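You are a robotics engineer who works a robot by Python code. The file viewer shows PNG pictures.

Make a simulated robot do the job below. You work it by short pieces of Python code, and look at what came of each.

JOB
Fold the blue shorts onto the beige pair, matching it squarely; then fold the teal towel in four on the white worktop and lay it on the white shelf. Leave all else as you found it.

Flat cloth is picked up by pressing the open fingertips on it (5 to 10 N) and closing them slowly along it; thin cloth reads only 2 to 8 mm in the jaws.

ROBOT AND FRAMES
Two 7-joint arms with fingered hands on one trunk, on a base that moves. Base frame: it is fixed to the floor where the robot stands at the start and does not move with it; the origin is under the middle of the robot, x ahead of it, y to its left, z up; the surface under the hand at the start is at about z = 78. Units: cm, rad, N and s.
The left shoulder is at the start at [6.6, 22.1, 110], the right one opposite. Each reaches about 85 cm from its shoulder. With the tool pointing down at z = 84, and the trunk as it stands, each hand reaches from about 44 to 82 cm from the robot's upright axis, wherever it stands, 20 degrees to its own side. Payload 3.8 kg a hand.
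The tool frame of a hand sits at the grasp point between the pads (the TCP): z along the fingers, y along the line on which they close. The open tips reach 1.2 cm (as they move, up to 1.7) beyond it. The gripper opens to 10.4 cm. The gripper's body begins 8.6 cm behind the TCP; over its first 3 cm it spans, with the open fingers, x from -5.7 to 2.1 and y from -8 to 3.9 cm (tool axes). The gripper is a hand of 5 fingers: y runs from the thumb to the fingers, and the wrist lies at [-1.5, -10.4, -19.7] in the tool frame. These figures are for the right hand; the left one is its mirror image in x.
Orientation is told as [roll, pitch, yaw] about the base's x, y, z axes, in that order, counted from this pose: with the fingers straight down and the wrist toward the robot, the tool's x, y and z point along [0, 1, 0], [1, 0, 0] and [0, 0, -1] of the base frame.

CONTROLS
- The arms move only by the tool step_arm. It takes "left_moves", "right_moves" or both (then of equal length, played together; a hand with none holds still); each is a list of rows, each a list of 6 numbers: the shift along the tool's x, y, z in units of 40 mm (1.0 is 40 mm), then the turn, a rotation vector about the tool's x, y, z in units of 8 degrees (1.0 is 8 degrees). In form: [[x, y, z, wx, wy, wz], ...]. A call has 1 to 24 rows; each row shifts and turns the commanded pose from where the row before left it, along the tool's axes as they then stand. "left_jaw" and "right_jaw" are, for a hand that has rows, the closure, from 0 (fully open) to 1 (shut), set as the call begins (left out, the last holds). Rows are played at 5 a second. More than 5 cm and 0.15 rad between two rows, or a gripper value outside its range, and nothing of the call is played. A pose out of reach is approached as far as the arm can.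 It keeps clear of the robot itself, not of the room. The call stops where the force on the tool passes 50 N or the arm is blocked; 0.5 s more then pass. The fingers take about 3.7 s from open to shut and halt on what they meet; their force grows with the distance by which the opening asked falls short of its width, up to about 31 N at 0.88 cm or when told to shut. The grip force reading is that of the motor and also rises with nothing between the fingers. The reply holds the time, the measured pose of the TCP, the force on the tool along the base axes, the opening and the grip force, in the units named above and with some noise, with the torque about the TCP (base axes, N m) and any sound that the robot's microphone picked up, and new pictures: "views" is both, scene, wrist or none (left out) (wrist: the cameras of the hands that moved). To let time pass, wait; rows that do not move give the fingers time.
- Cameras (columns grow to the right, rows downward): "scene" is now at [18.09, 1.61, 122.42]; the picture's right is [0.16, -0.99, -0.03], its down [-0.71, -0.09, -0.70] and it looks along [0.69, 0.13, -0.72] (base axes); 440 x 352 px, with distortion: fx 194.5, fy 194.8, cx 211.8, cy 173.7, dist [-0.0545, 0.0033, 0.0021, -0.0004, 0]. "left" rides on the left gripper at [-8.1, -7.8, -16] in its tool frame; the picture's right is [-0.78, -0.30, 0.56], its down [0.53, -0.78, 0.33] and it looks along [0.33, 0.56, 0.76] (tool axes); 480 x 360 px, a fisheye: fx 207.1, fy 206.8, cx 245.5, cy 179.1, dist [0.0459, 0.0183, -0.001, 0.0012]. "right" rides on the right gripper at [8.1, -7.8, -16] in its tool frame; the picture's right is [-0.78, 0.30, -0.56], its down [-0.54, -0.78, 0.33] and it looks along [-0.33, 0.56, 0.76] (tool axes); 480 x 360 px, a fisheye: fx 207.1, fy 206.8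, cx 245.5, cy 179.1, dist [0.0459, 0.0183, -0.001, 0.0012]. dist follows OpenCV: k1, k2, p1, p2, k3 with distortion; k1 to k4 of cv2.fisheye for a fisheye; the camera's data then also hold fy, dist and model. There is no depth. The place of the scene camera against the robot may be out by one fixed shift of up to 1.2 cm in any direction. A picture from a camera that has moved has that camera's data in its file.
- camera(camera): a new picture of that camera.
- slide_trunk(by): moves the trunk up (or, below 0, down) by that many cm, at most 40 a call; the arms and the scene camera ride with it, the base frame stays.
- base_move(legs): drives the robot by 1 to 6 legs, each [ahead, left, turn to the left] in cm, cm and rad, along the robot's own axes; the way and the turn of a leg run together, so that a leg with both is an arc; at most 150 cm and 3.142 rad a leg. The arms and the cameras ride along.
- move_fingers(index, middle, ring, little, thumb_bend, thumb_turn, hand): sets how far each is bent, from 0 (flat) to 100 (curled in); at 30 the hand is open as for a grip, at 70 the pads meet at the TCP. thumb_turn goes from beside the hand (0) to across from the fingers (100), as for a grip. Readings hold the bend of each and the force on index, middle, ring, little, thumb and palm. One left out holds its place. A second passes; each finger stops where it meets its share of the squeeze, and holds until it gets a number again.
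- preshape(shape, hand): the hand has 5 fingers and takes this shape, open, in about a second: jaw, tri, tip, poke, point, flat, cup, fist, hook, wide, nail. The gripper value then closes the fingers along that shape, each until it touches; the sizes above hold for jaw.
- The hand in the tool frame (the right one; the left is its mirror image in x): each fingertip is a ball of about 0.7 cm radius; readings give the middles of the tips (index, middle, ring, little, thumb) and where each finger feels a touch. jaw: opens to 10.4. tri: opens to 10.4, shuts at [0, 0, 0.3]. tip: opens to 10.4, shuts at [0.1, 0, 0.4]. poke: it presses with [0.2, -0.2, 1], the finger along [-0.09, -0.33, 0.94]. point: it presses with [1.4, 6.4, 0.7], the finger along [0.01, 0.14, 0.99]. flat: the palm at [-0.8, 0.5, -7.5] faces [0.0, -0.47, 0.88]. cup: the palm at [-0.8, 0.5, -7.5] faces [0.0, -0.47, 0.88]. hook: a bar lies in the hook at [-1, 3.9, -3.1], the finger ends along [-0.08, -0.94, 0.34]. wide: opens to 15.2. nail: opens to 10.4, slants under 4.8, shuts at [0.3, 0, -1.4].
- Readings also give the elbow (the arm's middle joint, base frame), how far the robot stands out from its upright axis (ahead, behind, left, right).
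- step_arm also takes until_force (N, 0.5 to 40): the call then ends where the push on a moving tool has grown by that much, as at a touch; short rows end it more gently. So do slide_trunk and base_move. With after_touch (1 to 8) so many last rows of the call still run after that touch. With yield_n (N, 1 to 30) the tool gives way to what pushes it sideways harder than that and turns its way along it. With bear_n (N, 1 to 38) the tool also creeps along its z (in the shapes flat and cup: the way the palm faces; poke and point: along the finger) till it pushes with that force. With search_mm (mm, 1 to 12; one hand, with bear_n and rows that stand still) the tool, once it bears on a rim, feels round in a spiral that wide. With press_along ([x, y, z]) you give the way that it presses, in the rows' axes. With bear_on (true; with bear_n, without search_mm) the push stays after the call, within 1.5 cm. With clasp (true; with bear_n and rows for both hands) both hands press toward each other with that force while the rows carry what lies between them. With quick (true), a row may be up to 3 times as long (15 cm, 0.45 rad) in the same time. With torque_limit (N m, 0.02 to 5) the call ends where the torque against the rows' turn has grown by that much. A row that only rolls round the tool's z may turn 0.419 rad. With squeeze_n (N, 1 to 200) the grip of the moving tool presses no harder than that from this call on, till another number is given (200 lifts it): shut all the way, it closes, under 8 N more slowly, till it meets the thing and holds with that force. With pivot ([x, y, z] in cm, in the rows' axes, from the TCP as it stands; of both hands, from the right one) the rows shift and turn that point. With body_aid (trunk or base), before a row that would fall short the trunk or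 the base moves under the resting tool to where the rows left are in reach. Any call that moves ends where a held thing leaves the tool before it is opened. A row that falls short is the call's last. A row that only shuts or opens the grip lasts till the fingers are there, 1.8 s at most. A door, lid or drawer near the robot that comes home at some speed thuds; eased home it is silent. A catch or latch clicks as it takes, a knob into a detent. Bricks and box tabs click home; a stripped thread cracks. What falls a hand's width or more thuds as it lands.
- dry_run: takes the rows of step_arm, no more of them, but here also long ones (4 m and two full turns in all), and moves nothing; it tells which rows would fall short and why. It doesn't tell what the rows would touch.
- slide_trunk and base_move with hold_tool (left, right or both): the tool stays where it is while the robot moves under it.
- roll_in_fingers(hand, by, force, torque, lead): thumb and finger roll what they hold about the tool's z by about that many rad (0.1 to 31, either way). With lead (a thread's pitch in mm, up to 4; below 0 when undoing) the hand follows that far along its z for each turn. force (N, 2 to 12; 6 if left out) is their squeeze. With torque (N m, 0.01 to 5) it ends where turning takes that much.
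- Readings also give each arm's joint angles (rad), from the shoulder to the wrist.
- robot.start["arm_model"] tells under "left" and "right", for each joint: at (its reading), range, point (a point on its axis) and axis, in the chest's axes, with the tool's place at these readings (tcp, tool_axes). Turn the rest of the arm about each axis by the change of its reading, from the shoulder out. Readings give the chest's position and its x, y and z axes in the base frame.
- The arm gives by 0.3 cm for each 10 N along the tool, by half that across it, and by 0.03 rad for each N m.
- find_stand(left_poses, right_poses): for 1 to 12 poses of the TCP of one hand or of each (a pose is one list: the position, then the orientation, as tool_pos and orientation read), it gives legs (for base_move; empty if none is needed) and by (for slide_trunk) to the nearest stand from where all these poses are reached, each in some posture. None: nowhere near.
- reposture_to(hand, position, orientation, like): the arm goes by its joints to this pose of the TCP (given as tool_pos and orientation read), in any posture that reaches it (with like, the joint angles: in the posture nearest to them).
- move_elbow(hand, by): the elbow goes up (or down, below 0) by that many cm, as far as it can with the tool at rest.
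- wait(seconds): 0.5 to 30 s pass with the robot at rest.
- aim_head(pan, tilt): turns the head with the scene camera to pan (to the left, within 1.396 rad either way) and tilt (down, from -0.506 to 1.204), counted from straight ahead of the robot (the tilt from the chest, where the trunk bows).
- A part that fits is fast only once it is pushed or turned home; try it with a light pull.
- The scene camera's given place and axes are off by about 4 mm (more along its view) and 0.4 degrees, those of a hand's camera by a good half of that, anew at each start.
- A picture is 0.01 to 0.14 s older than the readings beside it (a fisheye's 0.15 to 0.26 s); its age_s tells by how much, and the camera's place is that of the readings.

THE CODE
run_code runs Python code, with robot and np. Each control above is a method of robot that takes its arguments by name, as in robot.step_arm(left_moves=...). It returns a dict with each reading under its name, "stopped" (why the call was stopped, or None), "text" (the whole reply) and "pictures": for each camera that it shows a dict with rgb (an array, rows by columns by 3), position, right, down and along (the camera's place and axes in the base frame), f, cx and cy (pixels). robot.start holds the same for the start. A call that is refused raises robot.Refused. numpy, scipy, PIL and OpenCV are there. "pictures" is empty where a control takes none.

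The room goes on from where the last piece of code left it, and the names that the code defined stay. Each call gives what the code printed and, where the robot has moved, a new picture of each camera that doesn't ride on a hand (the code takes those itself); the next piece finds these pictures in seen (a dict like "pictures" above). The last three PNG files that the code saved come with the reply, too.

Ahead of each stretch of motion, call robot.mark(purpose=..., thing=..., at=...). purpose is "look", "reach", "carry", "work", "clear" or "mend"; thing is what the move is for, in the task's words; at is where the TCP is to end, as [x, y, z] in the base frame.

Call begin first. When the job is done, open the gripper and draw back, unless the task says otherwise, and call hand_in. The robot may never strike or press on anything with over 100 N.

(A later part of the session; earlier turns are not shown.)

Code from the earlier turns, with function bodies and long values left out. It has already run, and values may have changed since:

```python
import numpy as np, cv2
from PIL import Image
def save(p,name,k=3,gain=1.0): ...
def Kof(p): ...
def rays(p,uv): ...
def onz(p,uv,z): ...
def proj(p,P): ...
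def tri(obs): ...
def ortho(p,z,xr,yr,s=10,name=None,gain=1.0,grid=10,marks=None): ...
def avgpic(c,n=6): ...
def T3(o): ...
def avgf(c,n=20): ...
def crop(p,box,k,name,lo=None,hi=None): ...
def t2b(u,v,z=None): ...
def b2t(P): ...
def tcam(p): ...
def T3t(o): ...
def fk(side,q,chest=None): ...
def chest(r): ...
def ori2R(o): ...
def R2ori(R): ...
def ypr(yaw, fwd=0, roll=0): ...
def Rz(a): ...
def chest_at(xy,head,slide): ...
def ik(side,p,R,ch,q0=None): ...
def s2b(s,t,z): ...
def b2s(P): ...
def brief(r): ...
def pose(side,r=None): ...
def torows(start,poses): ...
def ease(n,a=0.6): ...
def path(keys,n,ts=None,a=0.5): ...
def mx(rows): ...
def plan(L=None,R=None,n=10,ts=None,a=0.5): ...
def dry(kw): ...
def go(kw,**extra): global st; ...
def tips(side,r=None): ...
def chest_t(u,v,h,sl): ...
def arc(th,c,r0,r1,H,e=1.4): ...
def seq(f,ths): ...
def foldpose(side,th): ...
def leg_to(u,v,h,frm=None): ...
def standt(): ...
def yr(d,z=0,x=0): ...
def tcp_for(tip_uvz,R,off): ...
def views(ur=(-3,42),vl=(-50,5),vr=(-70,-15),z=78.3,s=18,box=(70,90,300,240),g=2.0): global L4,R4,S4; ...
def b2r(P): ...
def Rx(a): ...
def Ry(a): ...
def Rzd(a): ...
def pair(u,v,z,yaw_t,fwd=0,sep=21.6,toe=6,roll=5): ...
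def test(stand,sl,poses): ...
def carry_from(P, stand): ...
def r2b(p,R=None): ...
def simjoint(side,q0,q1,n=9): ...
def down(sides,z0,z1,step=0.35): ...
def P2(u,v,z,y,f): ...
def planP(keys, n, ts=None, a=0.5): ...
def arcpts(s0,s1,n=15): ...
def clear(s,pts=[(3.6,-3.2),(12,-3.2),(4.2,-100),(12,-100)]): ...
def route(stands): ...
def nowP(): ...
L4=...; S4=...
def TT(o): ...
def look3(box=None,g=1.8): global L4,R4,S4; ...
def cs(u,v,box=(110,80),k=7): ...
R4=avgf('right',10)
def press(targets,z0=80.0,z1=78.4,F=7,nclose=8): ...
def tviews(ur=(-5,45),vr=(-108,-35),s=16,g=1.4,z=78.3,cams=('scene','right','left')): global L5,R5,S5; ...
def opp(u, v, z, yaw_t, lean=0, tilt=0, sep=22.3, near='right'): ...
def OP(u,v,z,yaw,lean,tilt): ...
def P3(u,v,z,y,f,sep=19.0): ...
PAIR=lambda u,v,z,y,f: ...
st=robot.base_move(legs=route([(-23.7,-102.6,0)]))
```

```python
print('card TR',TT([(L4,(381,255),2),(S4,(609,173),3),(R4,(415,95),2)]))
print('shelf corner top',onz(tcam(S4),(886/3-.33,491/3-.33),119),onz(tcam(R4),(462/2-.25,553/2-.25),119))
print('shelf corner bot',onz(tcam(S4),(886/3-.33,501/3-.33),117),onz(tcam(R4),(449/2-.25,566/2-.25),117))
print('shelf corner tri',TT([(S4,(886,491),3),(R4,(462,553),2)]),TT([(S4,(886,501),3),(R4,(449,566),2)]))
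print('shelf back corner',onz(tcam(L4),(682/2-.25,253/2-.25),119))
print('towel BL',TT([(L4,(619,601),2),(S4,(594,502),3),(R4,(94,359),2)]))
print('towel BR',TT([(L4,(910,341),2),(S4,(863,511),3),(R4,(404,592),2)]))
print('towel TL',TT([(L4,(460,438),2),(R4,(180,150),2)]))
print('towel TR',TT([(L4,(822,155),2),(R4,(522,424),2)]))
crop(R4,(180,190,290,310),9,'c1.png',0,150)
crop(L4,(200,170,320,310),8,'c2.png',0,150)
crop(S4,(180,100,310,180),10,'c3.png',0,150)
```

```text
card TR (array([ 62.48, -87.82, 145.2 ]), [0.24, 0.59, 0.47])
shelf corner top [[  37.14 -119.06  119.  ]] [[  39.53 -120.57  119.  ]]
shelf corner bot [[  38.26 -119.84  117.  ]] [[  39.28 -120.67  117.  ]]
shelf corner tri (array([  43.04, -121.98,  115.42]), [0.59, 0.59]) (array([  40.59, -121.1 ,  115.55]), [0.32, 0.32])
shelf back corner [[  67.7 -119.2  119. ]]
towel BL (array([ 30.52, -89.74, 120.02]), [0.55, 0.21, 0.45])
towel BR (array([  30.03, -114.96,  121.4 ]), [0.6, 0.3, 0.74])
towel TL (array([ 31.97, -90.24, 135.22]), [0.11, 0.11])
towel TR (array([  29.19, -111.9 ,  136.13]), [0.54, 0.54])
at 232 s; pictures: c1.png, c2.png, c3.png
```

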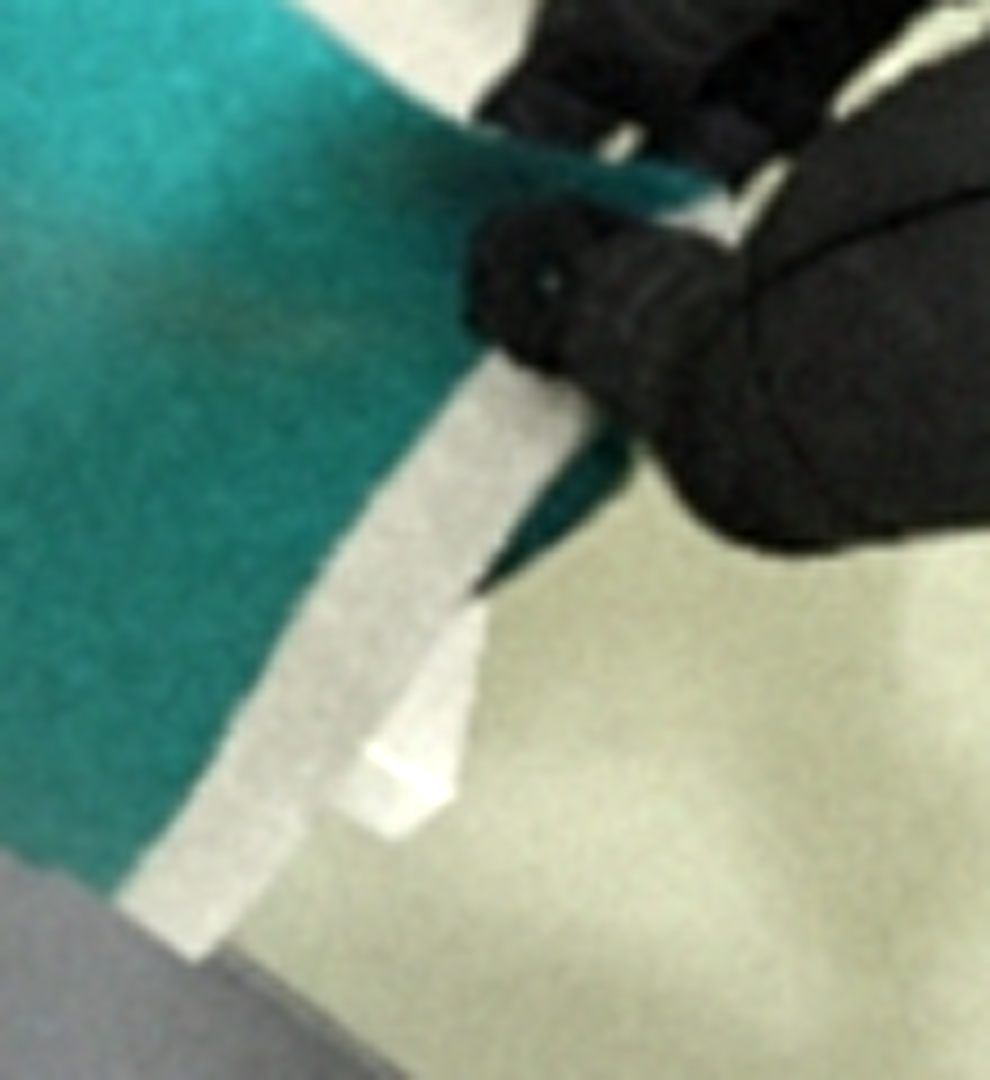

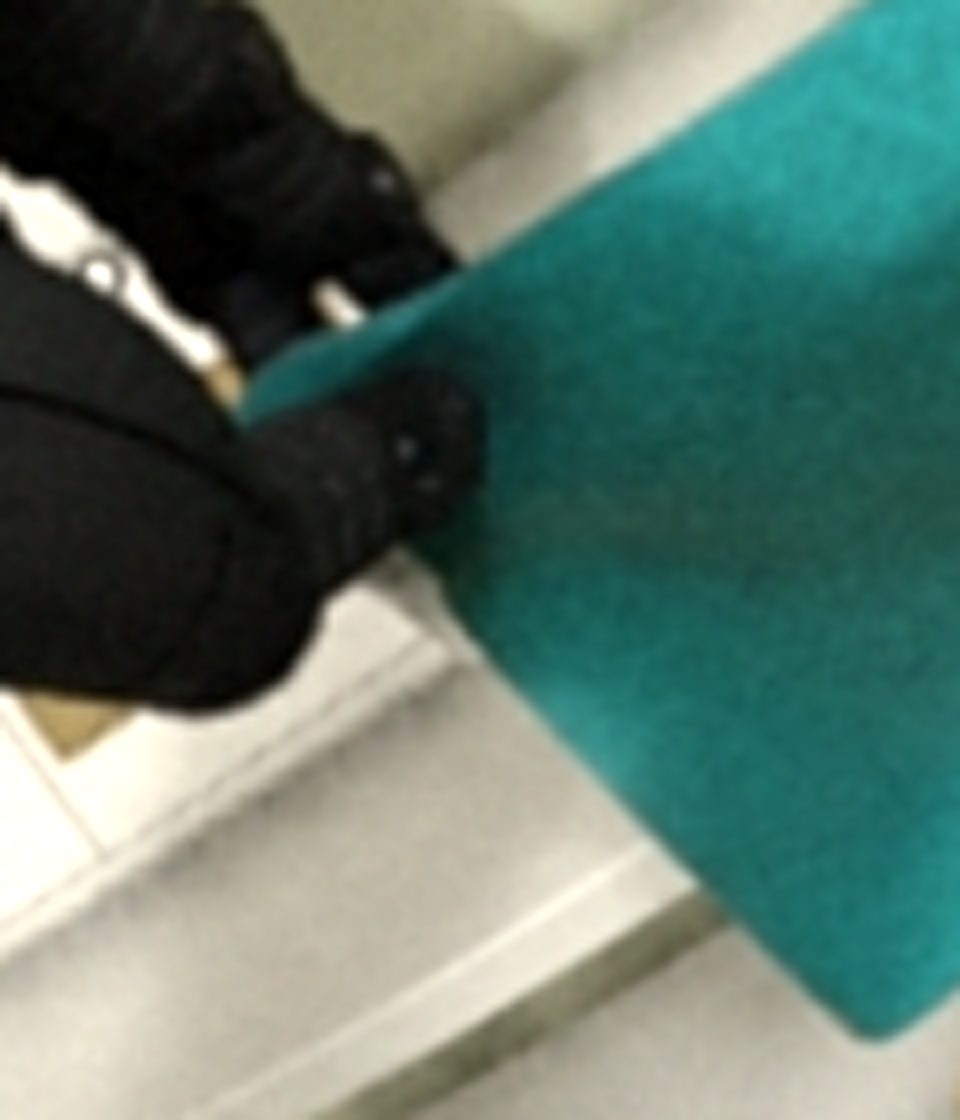

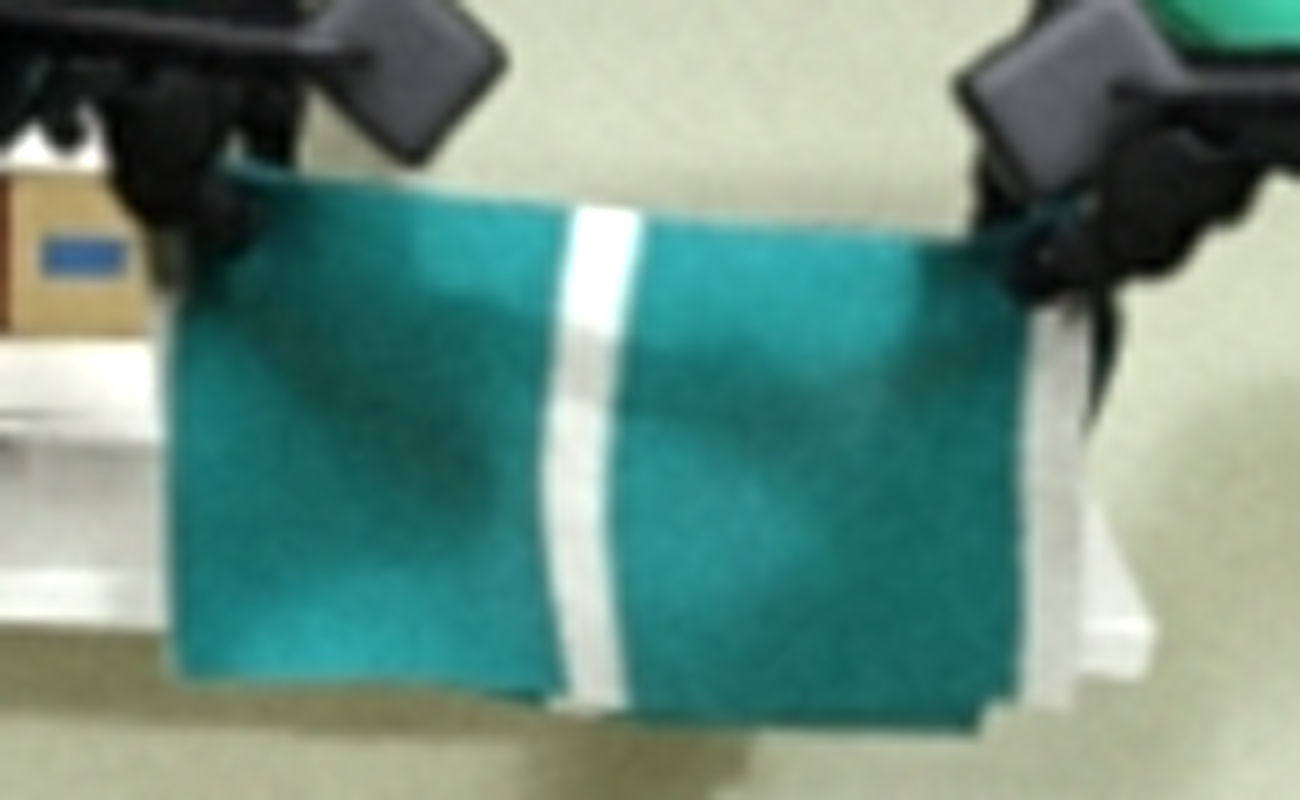

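```python
print('card BR',onz(tcam(L4),(255.6,250.6),119.8),onz(tcam(L4),(258.1,252.5),119))
print('card BL',onz(tcam(L4),(296/2,640/2),119.3))
print('shelf front edge',onz(tcam(L4),(200+645/8,170+850/8),119),onz(tcam(L4),(200+200/8,170+1110/8),119))
# card edge point seen by right camera, intersect with plane through the card
def cardpts(top=(62.5,-87.8,145.2),bot=(47.2,-88.6,119.3)):
    top=np.array(top);bot=np.array(bot)
    return np.array([bot+(top-bot)*a+np.array([0,b,0]) for a in np.linspace(0,1,60) for b in np.arange(0,20,0.5)])
HP=np.array([[4.3,0.6,-1.2,.8],[4.6,2.5,-3,.9],[4.8,3.3,-5,1.0],[4.8,2.6,-8,1.0],[4.7,-1,-10,1.0],[4.7,-4,-12,1.0],[2.8,0.4,0.1,.8],[3,3.5,-2.5,.9],[3,4,-6,1],[1.5,-10.4,-19.7,5]])
def handclear(P,C):
    p,R=P['left']; X=np.array([b2t(p+R@h[:3]) for h in HP])
    d=np.linalg.norm(X[:,None]-C[None],axis=2).min(1)-HP[:,3]
    return d.min().round(1),int(d.argmin())
C1=cardpts();C2=cardpts(top=(58,-88.5,145.2))
for k in [(48,-104.6,136.4,0,42),(55,-104.6,135.5,0,44),(56.5,-104.6,135.2,0,44),(55,-104.6,132.8,0,44),(52,-104.6,130,0,42),(49,-104.6,127,0,39),(46,-104.6,124.3,0,35),(43,-104.6,121.9,0,32)]:
    print(k,handclear(PAIR(*k),C1),handclear(PAIR(*k),C2))
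test(tuple(standt()),0,[PAIR(56.5,-104.6,135.2,0,44),PAIR(56.5,-104.6,135.2,0,50),PAIR(55.5,-104.6,135.2,0,46)])
```

```text
card BR [[ 46.   -83.79 119.8 ]] [[ 46.08 -83.81 119.  ]]
card BL [[ 46.32 -46.39 119.3 ]]
shelf front edge [[ 37.34 -86.76 119.  ]] [[ 37.59 -74.61 119.  ]]
(48, -104.6, 136.4, 0, 42) (np.float64(7.6), 6) (np.float64(5.5), 6)
(55, -104.6, 135.5, 0, 44) (np.float64(2.3), 0) (np.float64(1.0), 1)
(56.5, -104.6, 135.2, 0, 44) (np.float64(1.7), 0) (np.float64(0.6), 2)
(55, -104.6, 132.8, 0, 44) (np.float64(1.7), 0) (np.float64(0.7), 2)
(52, -104.6, 130, 0, 42) (np.float64(2.0), 0) (np.float64(1.1), 1)
(49, -104.6, 127, 0, 39) (np.float64(2.6), 0) (np.float64(1.6), 0)
(46, -104.6, 124.3, 0, 35) (np.float64(3.5), 0) (np.float64(2.7), 0)
(43, -104.6, 121.9, 0, 32) (np.float64(4.6), 0) (np.float64(4.3), 0)
stand (np.float64(-24.05550150972331), np.float64(-98.74132745267151), np.float64(-0.35999827285577696)) 0
    [ 2.2  -0.19 -0.07  0.19  0.09 -0.75  0.03] 1.1 [ 2.22  0.02 -0.5   0.19  0.7  -0.79 -0.17] 0.3
    [ 2.13 -0.11 -0.57  0.34  0.47 -0.72  0.15] 0.0 [ 2.    0.11 -0.44  0.59  0.56 -0.83 -0.06] 0.0
    [ 2.23 -0.15 -0.57  0.19  0.53 -0.75  0.09] 0.0 [ 2.05  0.11 -0.46  0.55  0.59 -0.91 -0.05] 0.0
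at 232 s; pictures: none, as the robot has not moved
```

```python
u,v,z,y=nowP()
kw=planP([(u,v,z,y,33.8),(37,-103.6,136.5,0,38),(47,-104.7,136.6,0,45),(55.8,-104.9,135.3,0,50)],16,ts=[0,0.27,0.66,1])
t=dry(kw)
print(handclear(PAIR(55.8,-104.9,135.3,0,50),C1),handclear(PAIR(54.5,-104.9,132.8,0,48),C1))
```

```text
{'left_moves': (np.float64(2.11), np.float64(0.026)), 'right_moves': (np.float64(2.11), np.float64(0.026))}
every row is in reach
left fingertips at the last pose, as now bent (base frame): [[107.4, -46.1, 135.9], [106.8, -44.3, 136.0], [105.8, -42.9, 135.7], [104.7, -41.6, 136.8], [105.7, -45.9, 134.8]]
right fingertips at the last pose, as now bent (base frame): [[113.5, -62.9, 135.7], [114.5, -64.4, 135.9], [114.4, -66.2, 135.5], [114.4, -67.9, 136.7], [112.7, -64.0, 134.8]]
(np.float64(2.3), 0) (np.float64(2.1), 0)
at 232 s; pictures: scene
```

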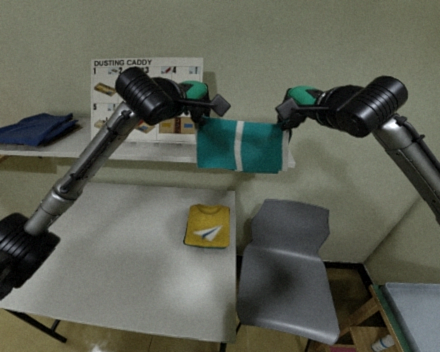

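```python
go(kw)
print(nowP())
look3(box=(150,90,320,190),g=1.6)
```

```text
t 236.3 stopped: None | base [32.6, -77.27, 0.355] trunk [-45.6, 0.1] chest [29.48, -78.77, 138.54]
  left [106.02, -45.67, 135.35] uv [ 55.79 -95.13] ori [  5.9 -49.    5.2] F [2.1, -3.5, 0.4] w 0.1 g 31.1 ff [0.0, 0.1, 0.0, 0.1, 0.0, 0.0]
     q [1.29, 0.065, -0.733, 0.791, 0.094, -0.468, 0.562] elbow [52.4, -46.7, 132.59]
  right [112.85, -64.04, 135.35] uv [  55.69 -114.73] ori [ -5.4 -49.1  35.6] F [-0.4, 1.1, -0.3] w 0.0 g 30.7 ff [0.1, 0.0, 0.1, 0.0, 0.0, 0.1]
     q [1.236, 0.302, -0.696, 0.922, 0.457, -0.433, 0.269] elbow [69.19, -94.9, 131.3]
(np.float64(55.742479222401585), np.float64(-104.93258912339927), np.float64(135.35), np.float64(-0.3047726105410504))
at 237 s; pictures: scene, c1.png, c2.png, c3.png
```

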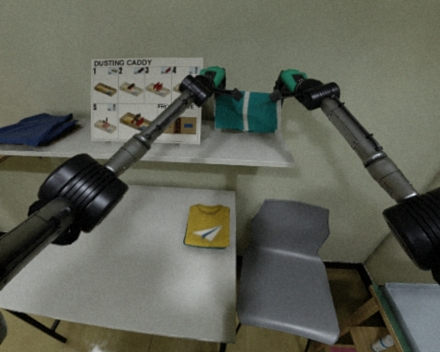

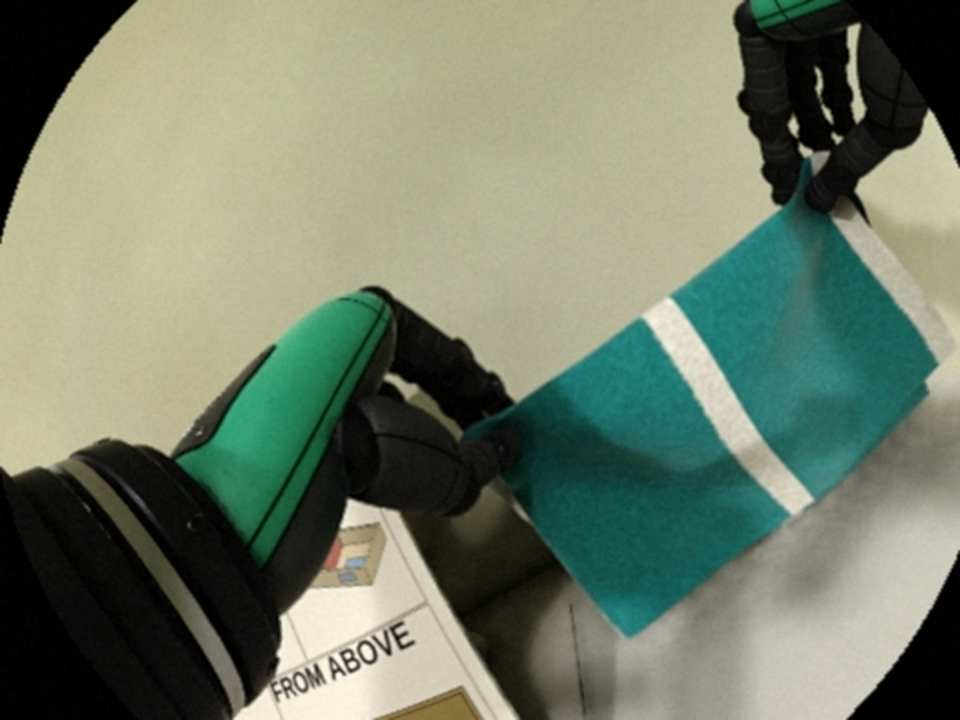

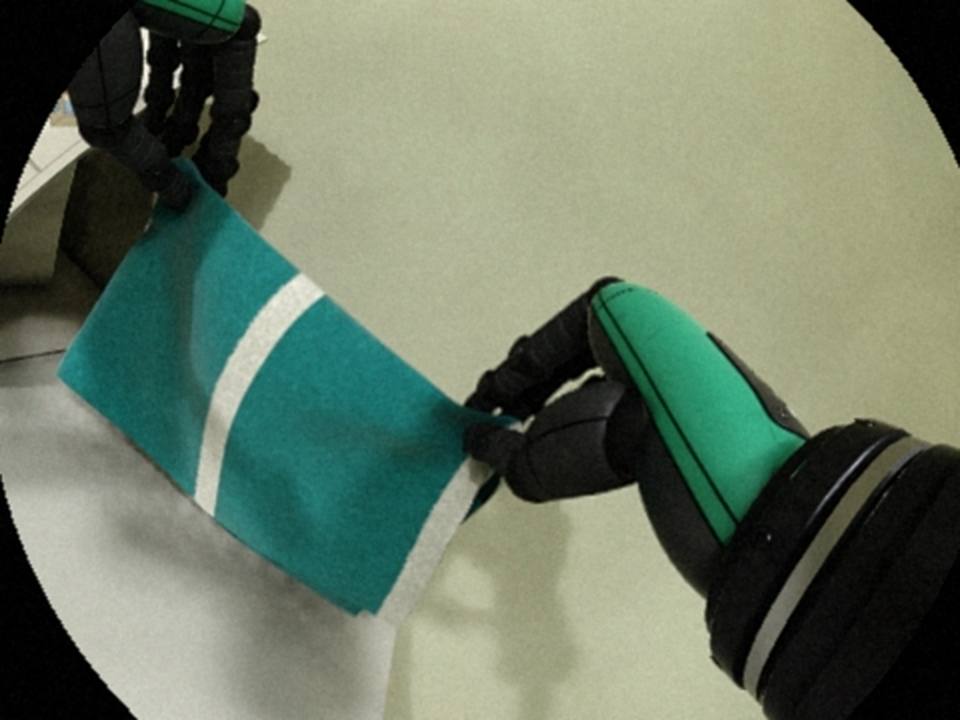

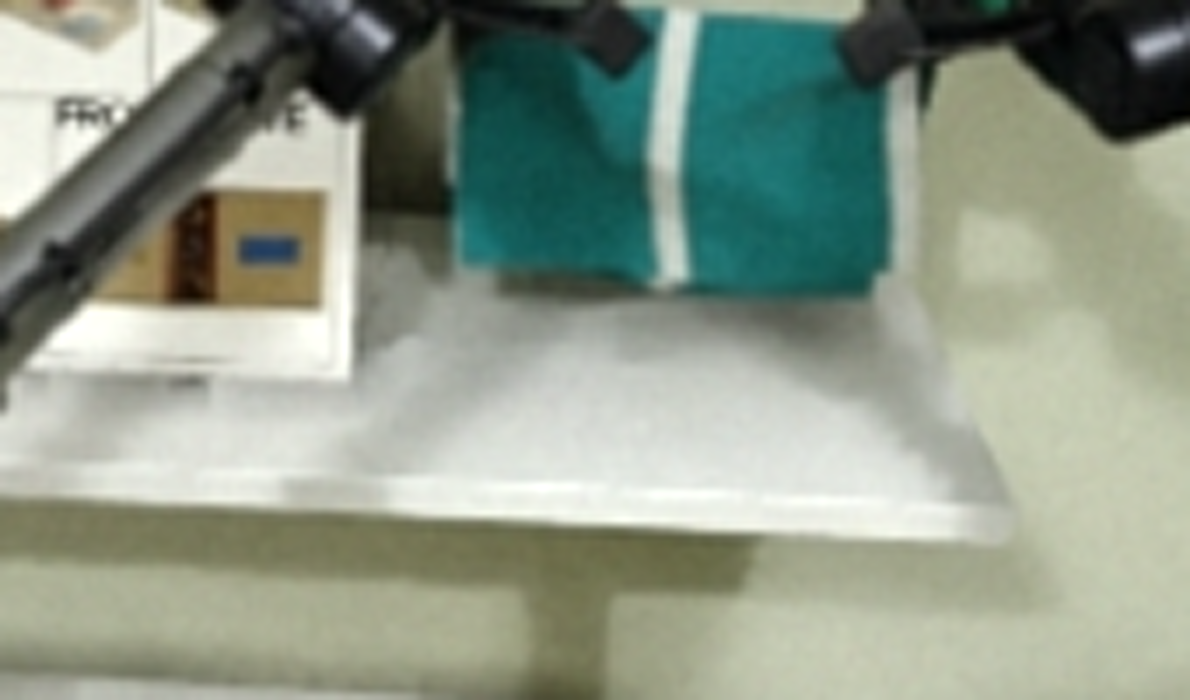

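```python
print('towel BL',TT([(L4,(629,637),2),(R4,(58,374),2)]))
print('towel BR',TT([(L4,(956,345),2),(R4,(400,625),2)]))
print('towel BR2',TT([(L4,(928,392),2),(R4,(358,616),2)]))
print('stripe',TT([(L4,(803,507),2),(R4,(206,509),2)]))
print('shelf right edge',[onz(tcam(R4),(x/2-.25,y/2-.25),119) for x,y in [(386,715),(390,670),(395,632)]])
print('scene',[onz(tcam(S4),(150+x/7-.43,90+y/7-.43),119) for x,y in [(1017,508),(920,290),(350,381)]])
```

```text
towel BL (array([ 56.36, -92.81, 120.67]), [0.43, 0.43])
towel BR (array([  54.73, -117.97,  123.23]), [0.7, 0.7])
towel BR2 (array([  56.98, -116.62,  120.22]), [0.67, 0.67])
stripe (array([  56.95, -105.49,  120.56]), [0.46, 0.46])
shelf right edge [array([[  52.84, -120.53,  119.  ]]), array([[  56.24, -120.38,  119.  ]]), array([[  59.72, -120.33,  119.  ]])]
scene [array([[  37.88, -119.21,  119.  ]]), array([[  60.85, -119.19,  119.  ]]), array([[ 46.46, -87.74, 119.  ]])]
at 237 s; pictures: none, as the robot has not moved
```

```python
u,v,z,y=nowP()
kw=planP([(u,v,z,y,50),(53.4,-104.9,133.0,0,47),(48.0,-104.7,127.6,0,40),(42.6,-104.5,121.8,0,32)],18,ts=[0,0.18,0.58,1])
t=dry(kw)
if t.startswith('every'):
    go(kw)
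    print(nowP())
    look3(box=(150,90,320,190),g=1.6)
```

```text
{'left_moves': (np.float64(1.37), np.float64(0.022)), 'right_moves': (np.float64(1.37), np.float64(0.022))}
every row is in reach
left fingertips at the last pose, as now bent (base frame): [[95.0, -50.3, 122.0], [94.6, -48.7, 122.0], [93.4, -47.1, 121.9], [92.6, -45.7, 123.0], [93.3, -50.2, 121.5]]
right fingertips at the last pose, as now bent (base frame): [[101.2, -67.1, 121.9], [102.2, -68.6, 122.0], [102.1, -70.5, 121.8], [102.4, -72.0, 123.1], [100.2, -68.4, 121.4]]
Traceback (most recent call last):
  File "code80", line 4, in <module>
    if t.startswith('every'):
       ^^^^^^^^^^^^
AttributeError: 'dict' object has no attribute 'startswith'
at 238 s; pictures: scene
```

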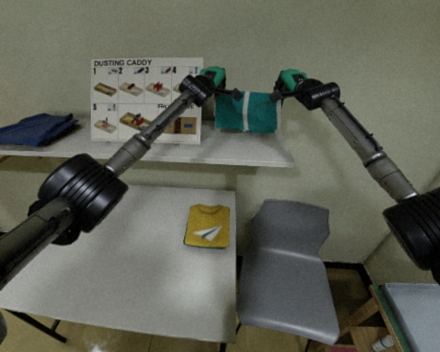

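```python
go(kw)
print(nowP())
look3(box=(150,90,320,190),g=1.6)
```

```text
t 241.8 stopped: None | base [32.6, -77.27, 0.355] trunk [-45.6, 0.1] chest [29.49, -78.76, 138.53]
  left [93.51, -49.97, 121.79] uv [ 42.57 -94.73] ori [ -0.2 -31.5   9.1] F [1.6, -2.6, 0.7] w 0.1 g 30.7 ff [0.0, 0.0, 0.0, 0.1, 0.0, 0.1]
     q [0.883, 0.316, -0.747, 1.503, 0.176, -0.939, 0.634] elbow [44.79, -41.8, 122.2]
  right [100.52, -68.29, 121.75] uv [  42.65 -114.35] ori [ -0.3 -31.6  32.6] F [0.2, 1.2, 0.4] w 0.0 g 30.9 ff [0.1, 0.1, 0.0, 0.1, 0.0, 0.1]
     q [0.834, 0.562, -0.67, 1.573, 0.415, -0.834, 0.497] elbow [65.13, -103.98, 122.99]
(np.float64(42.61315940233831), np.float64(-104.54145479545856), np.float64(121.77000000000001), np.float64(0.2389458564796314))
at 242 s; pictures: scene, c1.png, c2.png, c3.png
```

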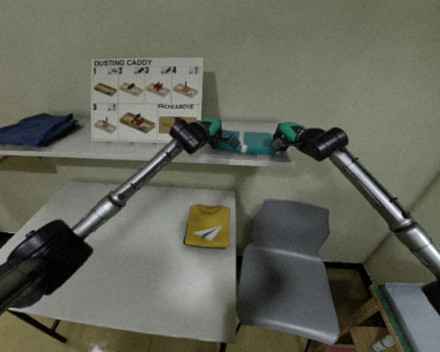

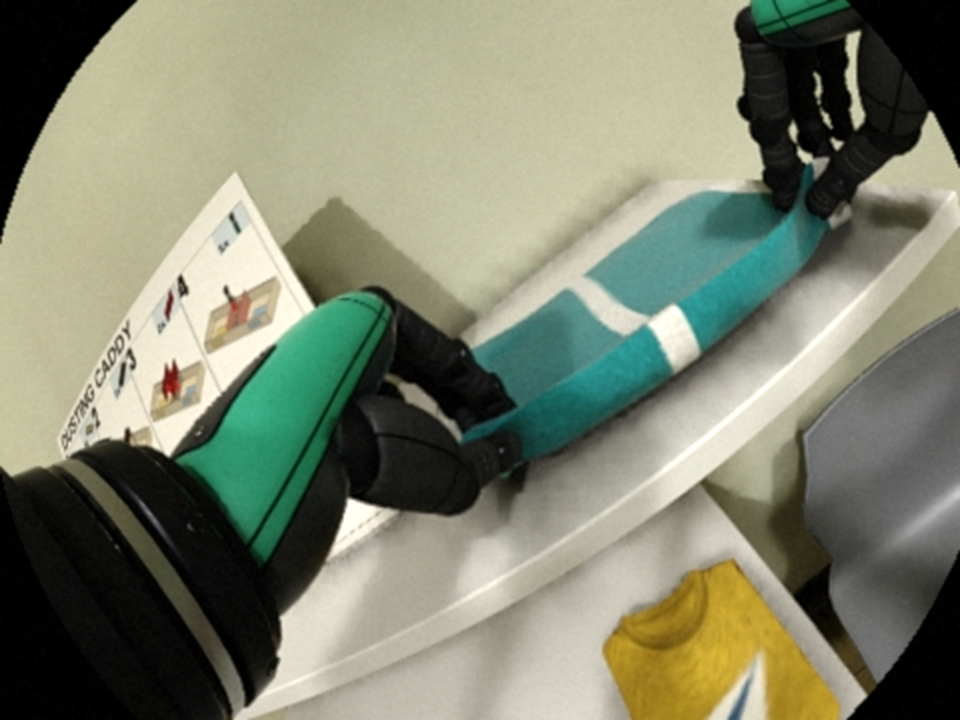

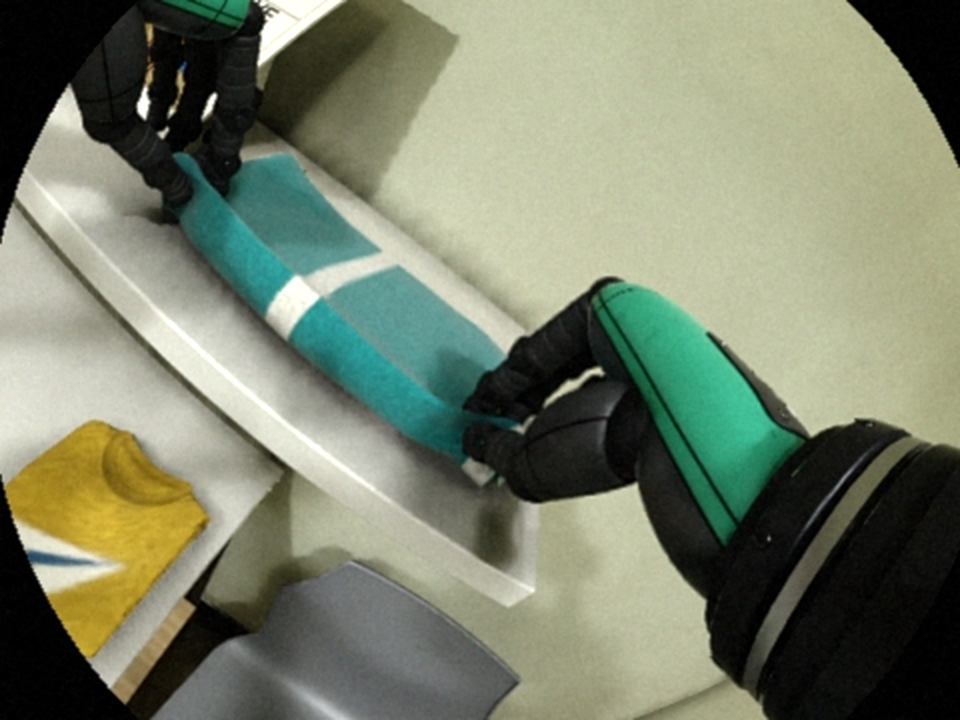

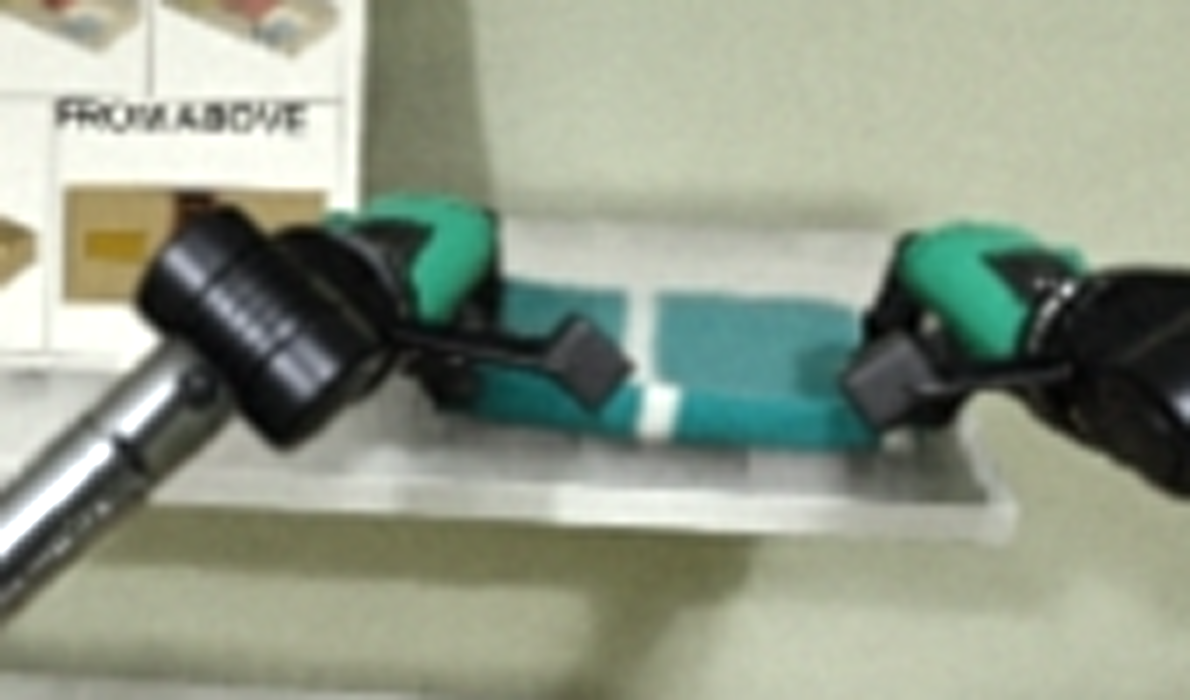

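```python
print('top',TT([(L4,(664,313),2),(R4,(310,286),2)]))
print('low',TT([(L4,(685,366),2),(R4,(275,331),2)]))
print('back',TT([(L4,(576,282),2),(R4,(390,258),2)]))
print('back left',onz(tcam(R4),(292/2,153/2),119.7),'back right',onz(tcam(L4),(700/2,191/2),119.7))
print('shelf front',[onz(tcam(R4),(x/2-.25,y/2-.25),119) for x,y in [(532,591),(200,352)]],[onz(tcam(L4),(x/2-.25,y/2-.25),119) for x,y in [(953,193),(560,540)]])
```

```text
top (array([  41.96, -103.96,  122.18]), [0.28, 0.28])
low (array([  41.98, -103.55,  119.12]), [0.24, 0.24])
back (array([  55.74, -103.42,  120.72]), [0.27, 0.27])
back left [[ 65.65 -86.13 119.7 ]] back right [[  56.09 -116.26  119.7 ]]
shelf front [array([[  38.49, -120.16,  119.  ]]), array([[  38.14, -102.54,  119.  ]])] [array([[  37.48, -119.07,  119.  ]]), array([[ 37.64, -94.78, 119.  ]])]
at 242 s; pictures: none, as the robot has not moved
```

```python
u,v,z,y=nowP()
kw=planP([(u,v,z,y,32),(u-1.4,v,121.3,y,33)],3,a=0.2)
go(kw)
u,v,z,y=nowP()
robot.mark(purpose='clear',thing='teal towel',at=list(map(float,t2b(29,v,128))))
kw=planP([(u,v,z,y,33),(u-0.4,v,z+0.6,y,33),(u-2.4,v,z+1.3,y,33),(u-5,v,z+3.6,y,33),(u-12,v,z+8,y,33)],18,ts=[0,0.25,0.5,0.7,1],a=0.15)
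dry(kw)
go(kw,left_jaw=0.6,right_jaw=0.6)
print(nowP())
look3(box=(150,90,320,190),g=1.6)
```

```text
t 242.8 stopped: None | base [32.6, -77.27, 0.355] trunk [-45.6, 0.1] chest [29.46, -78.76, 138.53]
  left [92.2, -50.46, 121.27] uv [ 41.17 -94.73] ori [  0.7 -32.4   9.1] F [1.6, -2.5, 1.1] w 0.1 g 31.1 ff [0.1, 0.1, 0.0, 0.1, 0.0, 0.1]
     q [0.836, 0.337, -0.75, 1.578, 0.122, -0.958, 0.665] elbow [43.69, -41.6, 121.19]
  right [99.16, -68.77, 121.45] uv [  41.21 -114.32] ori [ -0.4 -32.3  32.8] F [0.4, 1.3, 1.7] w 0.0 g 30.8 ff [0.0, 0.1, 0.0, 0.1, 0.0, 0.0]
     q [0.785, 0.59, -0.658, 1.646, 0.386, -0.838, 0.529] elbow [64.4, -105.11, 122.4]
{'left_moves': (np.float64(1.59), np.float64(0.007)), 'right_moves': (np.float64(1.59), np.float64(0.003))}
every row is in reach
left fingertips at the last pose, as now bent (base frame): [[82.5, -55.0, 129.6], [82.0, -53.4, 129.7], [80.8, -51.9, 129.4], [80.0, -50.5, 130.6], [80.7, -54.9, 128.9]]
right fingertips at the last pose, as now bent (base frame): [[88.6, -71.9, 129.3], [89.6, -73.3, 129.5], [89.5, -75.2, 129.3], [89.8, -76.8, 130.6], [87.7, -73.1, 128.8]]
t 247.0 stopped: None | base [32.6, -77.27, 0.355] trunk [-45.6, 0.1] chest [29.47, -78.76, 138.48]
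  left [80.97, -54.65, 129.38] uv [ 29.19 -94.68] ori [  0.1 -32.6   9. ] F [1.4, -1.6, 0.6] w 4.1 g 0.0 ff [0.0, 0.1, 0.1, 0.0, 0.0, 0.0]
     q [0.789, 0.449, -0.691, 2.1, 0.178, -1.365, 0.709] elbow [41.21, -39.1, 121.0]
  right [87.97, -73.05, 129.2] uv [  29.23 -114.37] ori [ -0.3 -32.2  32.6] F [-0.3, 0.0, -0.1] w 4.25 g 0.1 ff [0.0, 0.0, 0.0, 0.0, 0.0, 0.0]
     q [0.696, 0.805, -0.525, 2.173, 0.464, -1.169, 0.677] elbow [62.6, -111.41, 123.79]
(np.float64(29.20961277293954), np.float64(-104.52240870576475), np.float64(129.29), np.float64(0.12855579020681773))
at 247 s; pictures: scene, c1.png, c2.png, c3.png
```

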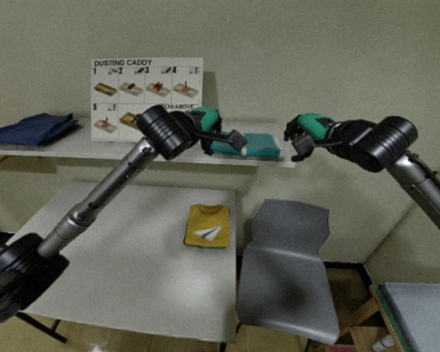

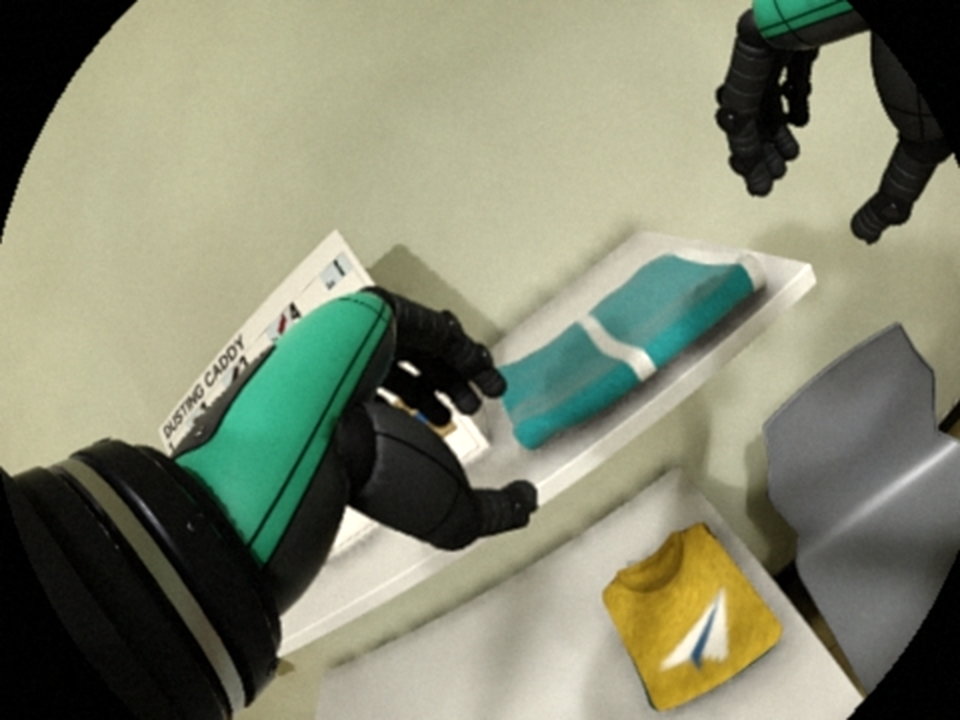

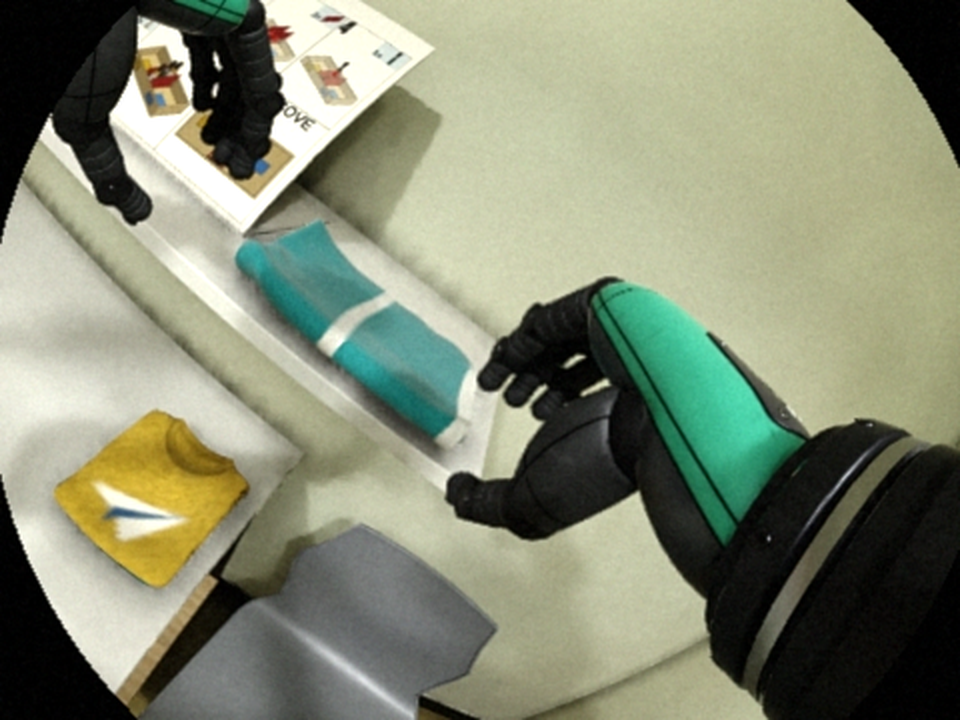

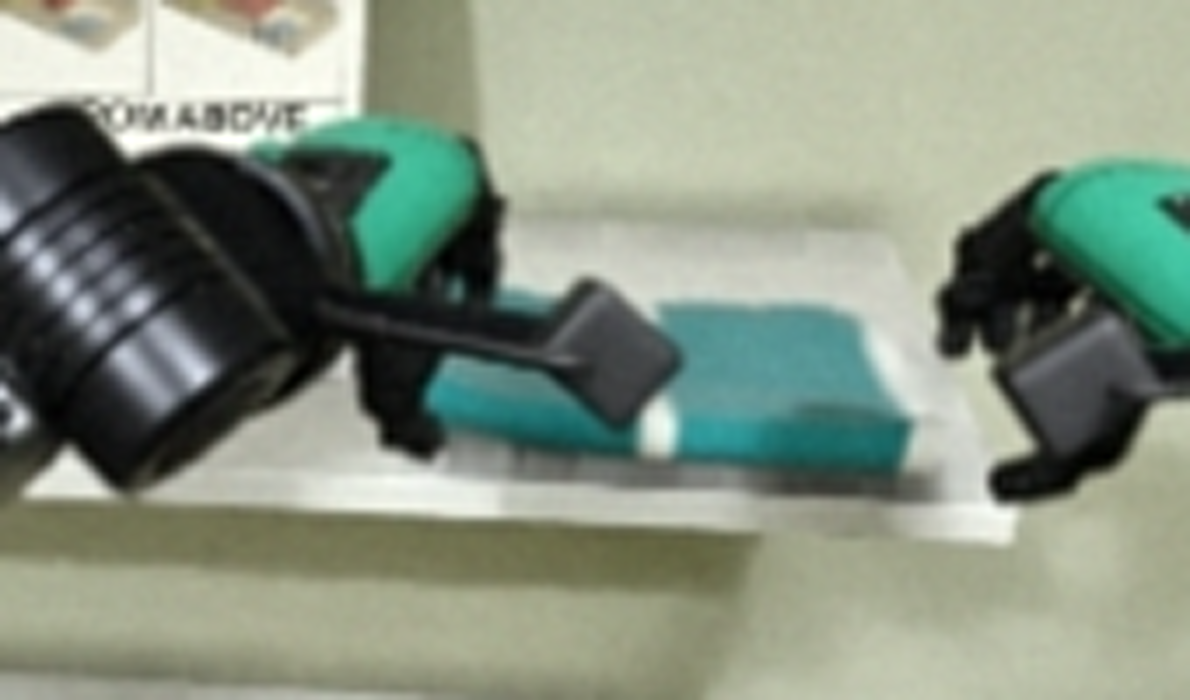

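```python
L4=avgf('left',6);R4=avgf('right',6)
crop(R4,(105,95,265,245),7,'c1.png',0,170)
crop(L4,(235,105,415,240),7,'c2.png',0,170)
a=ortho(tcam(R4),120.5,(32,72),(-126,-82),14,None,1.5,5)
b=ortho(tcam(L4),120.5,(32,72),(-126,-82),14,None,1.5,5)
Image.fromarray(np.hstack([b,a])).save('c3.png')
print('stripe back',TT([(L4,(586,319),2),(R4,(391,296),2)]))
print('stripe front low',TT([(L4,(648,376),2),(R4,(324,351),2)]))
print('stripe front top',TT([(L4,(636,353),2),(R4,(342,329),2)]))
print('FL low',TT([(L4,(530,449),2),(R4,(237,264),2)]))
print('FR low',TT([(L4,(764,282),2),(R4,(450,448),2)]))
```

```text
stripe back (array([  54.14, -103.49,  120.8 ]), [0.59, 0.59])
stripe front low (array([  40.76, -103.55,  119.14]), [0.37, 0.37])
stripe front top (array([  40.74, -103.78,  121.71]), [0.47, 0.47])
FL low (array([ 43.27, -91.7 , 118.63]), [0.19, 0.19])
FR low (array([  40.69, -116.52,  119.11]), [0.58, 0.58])
at 247 s; pictures: c1.png, c2.png, c3.png
```

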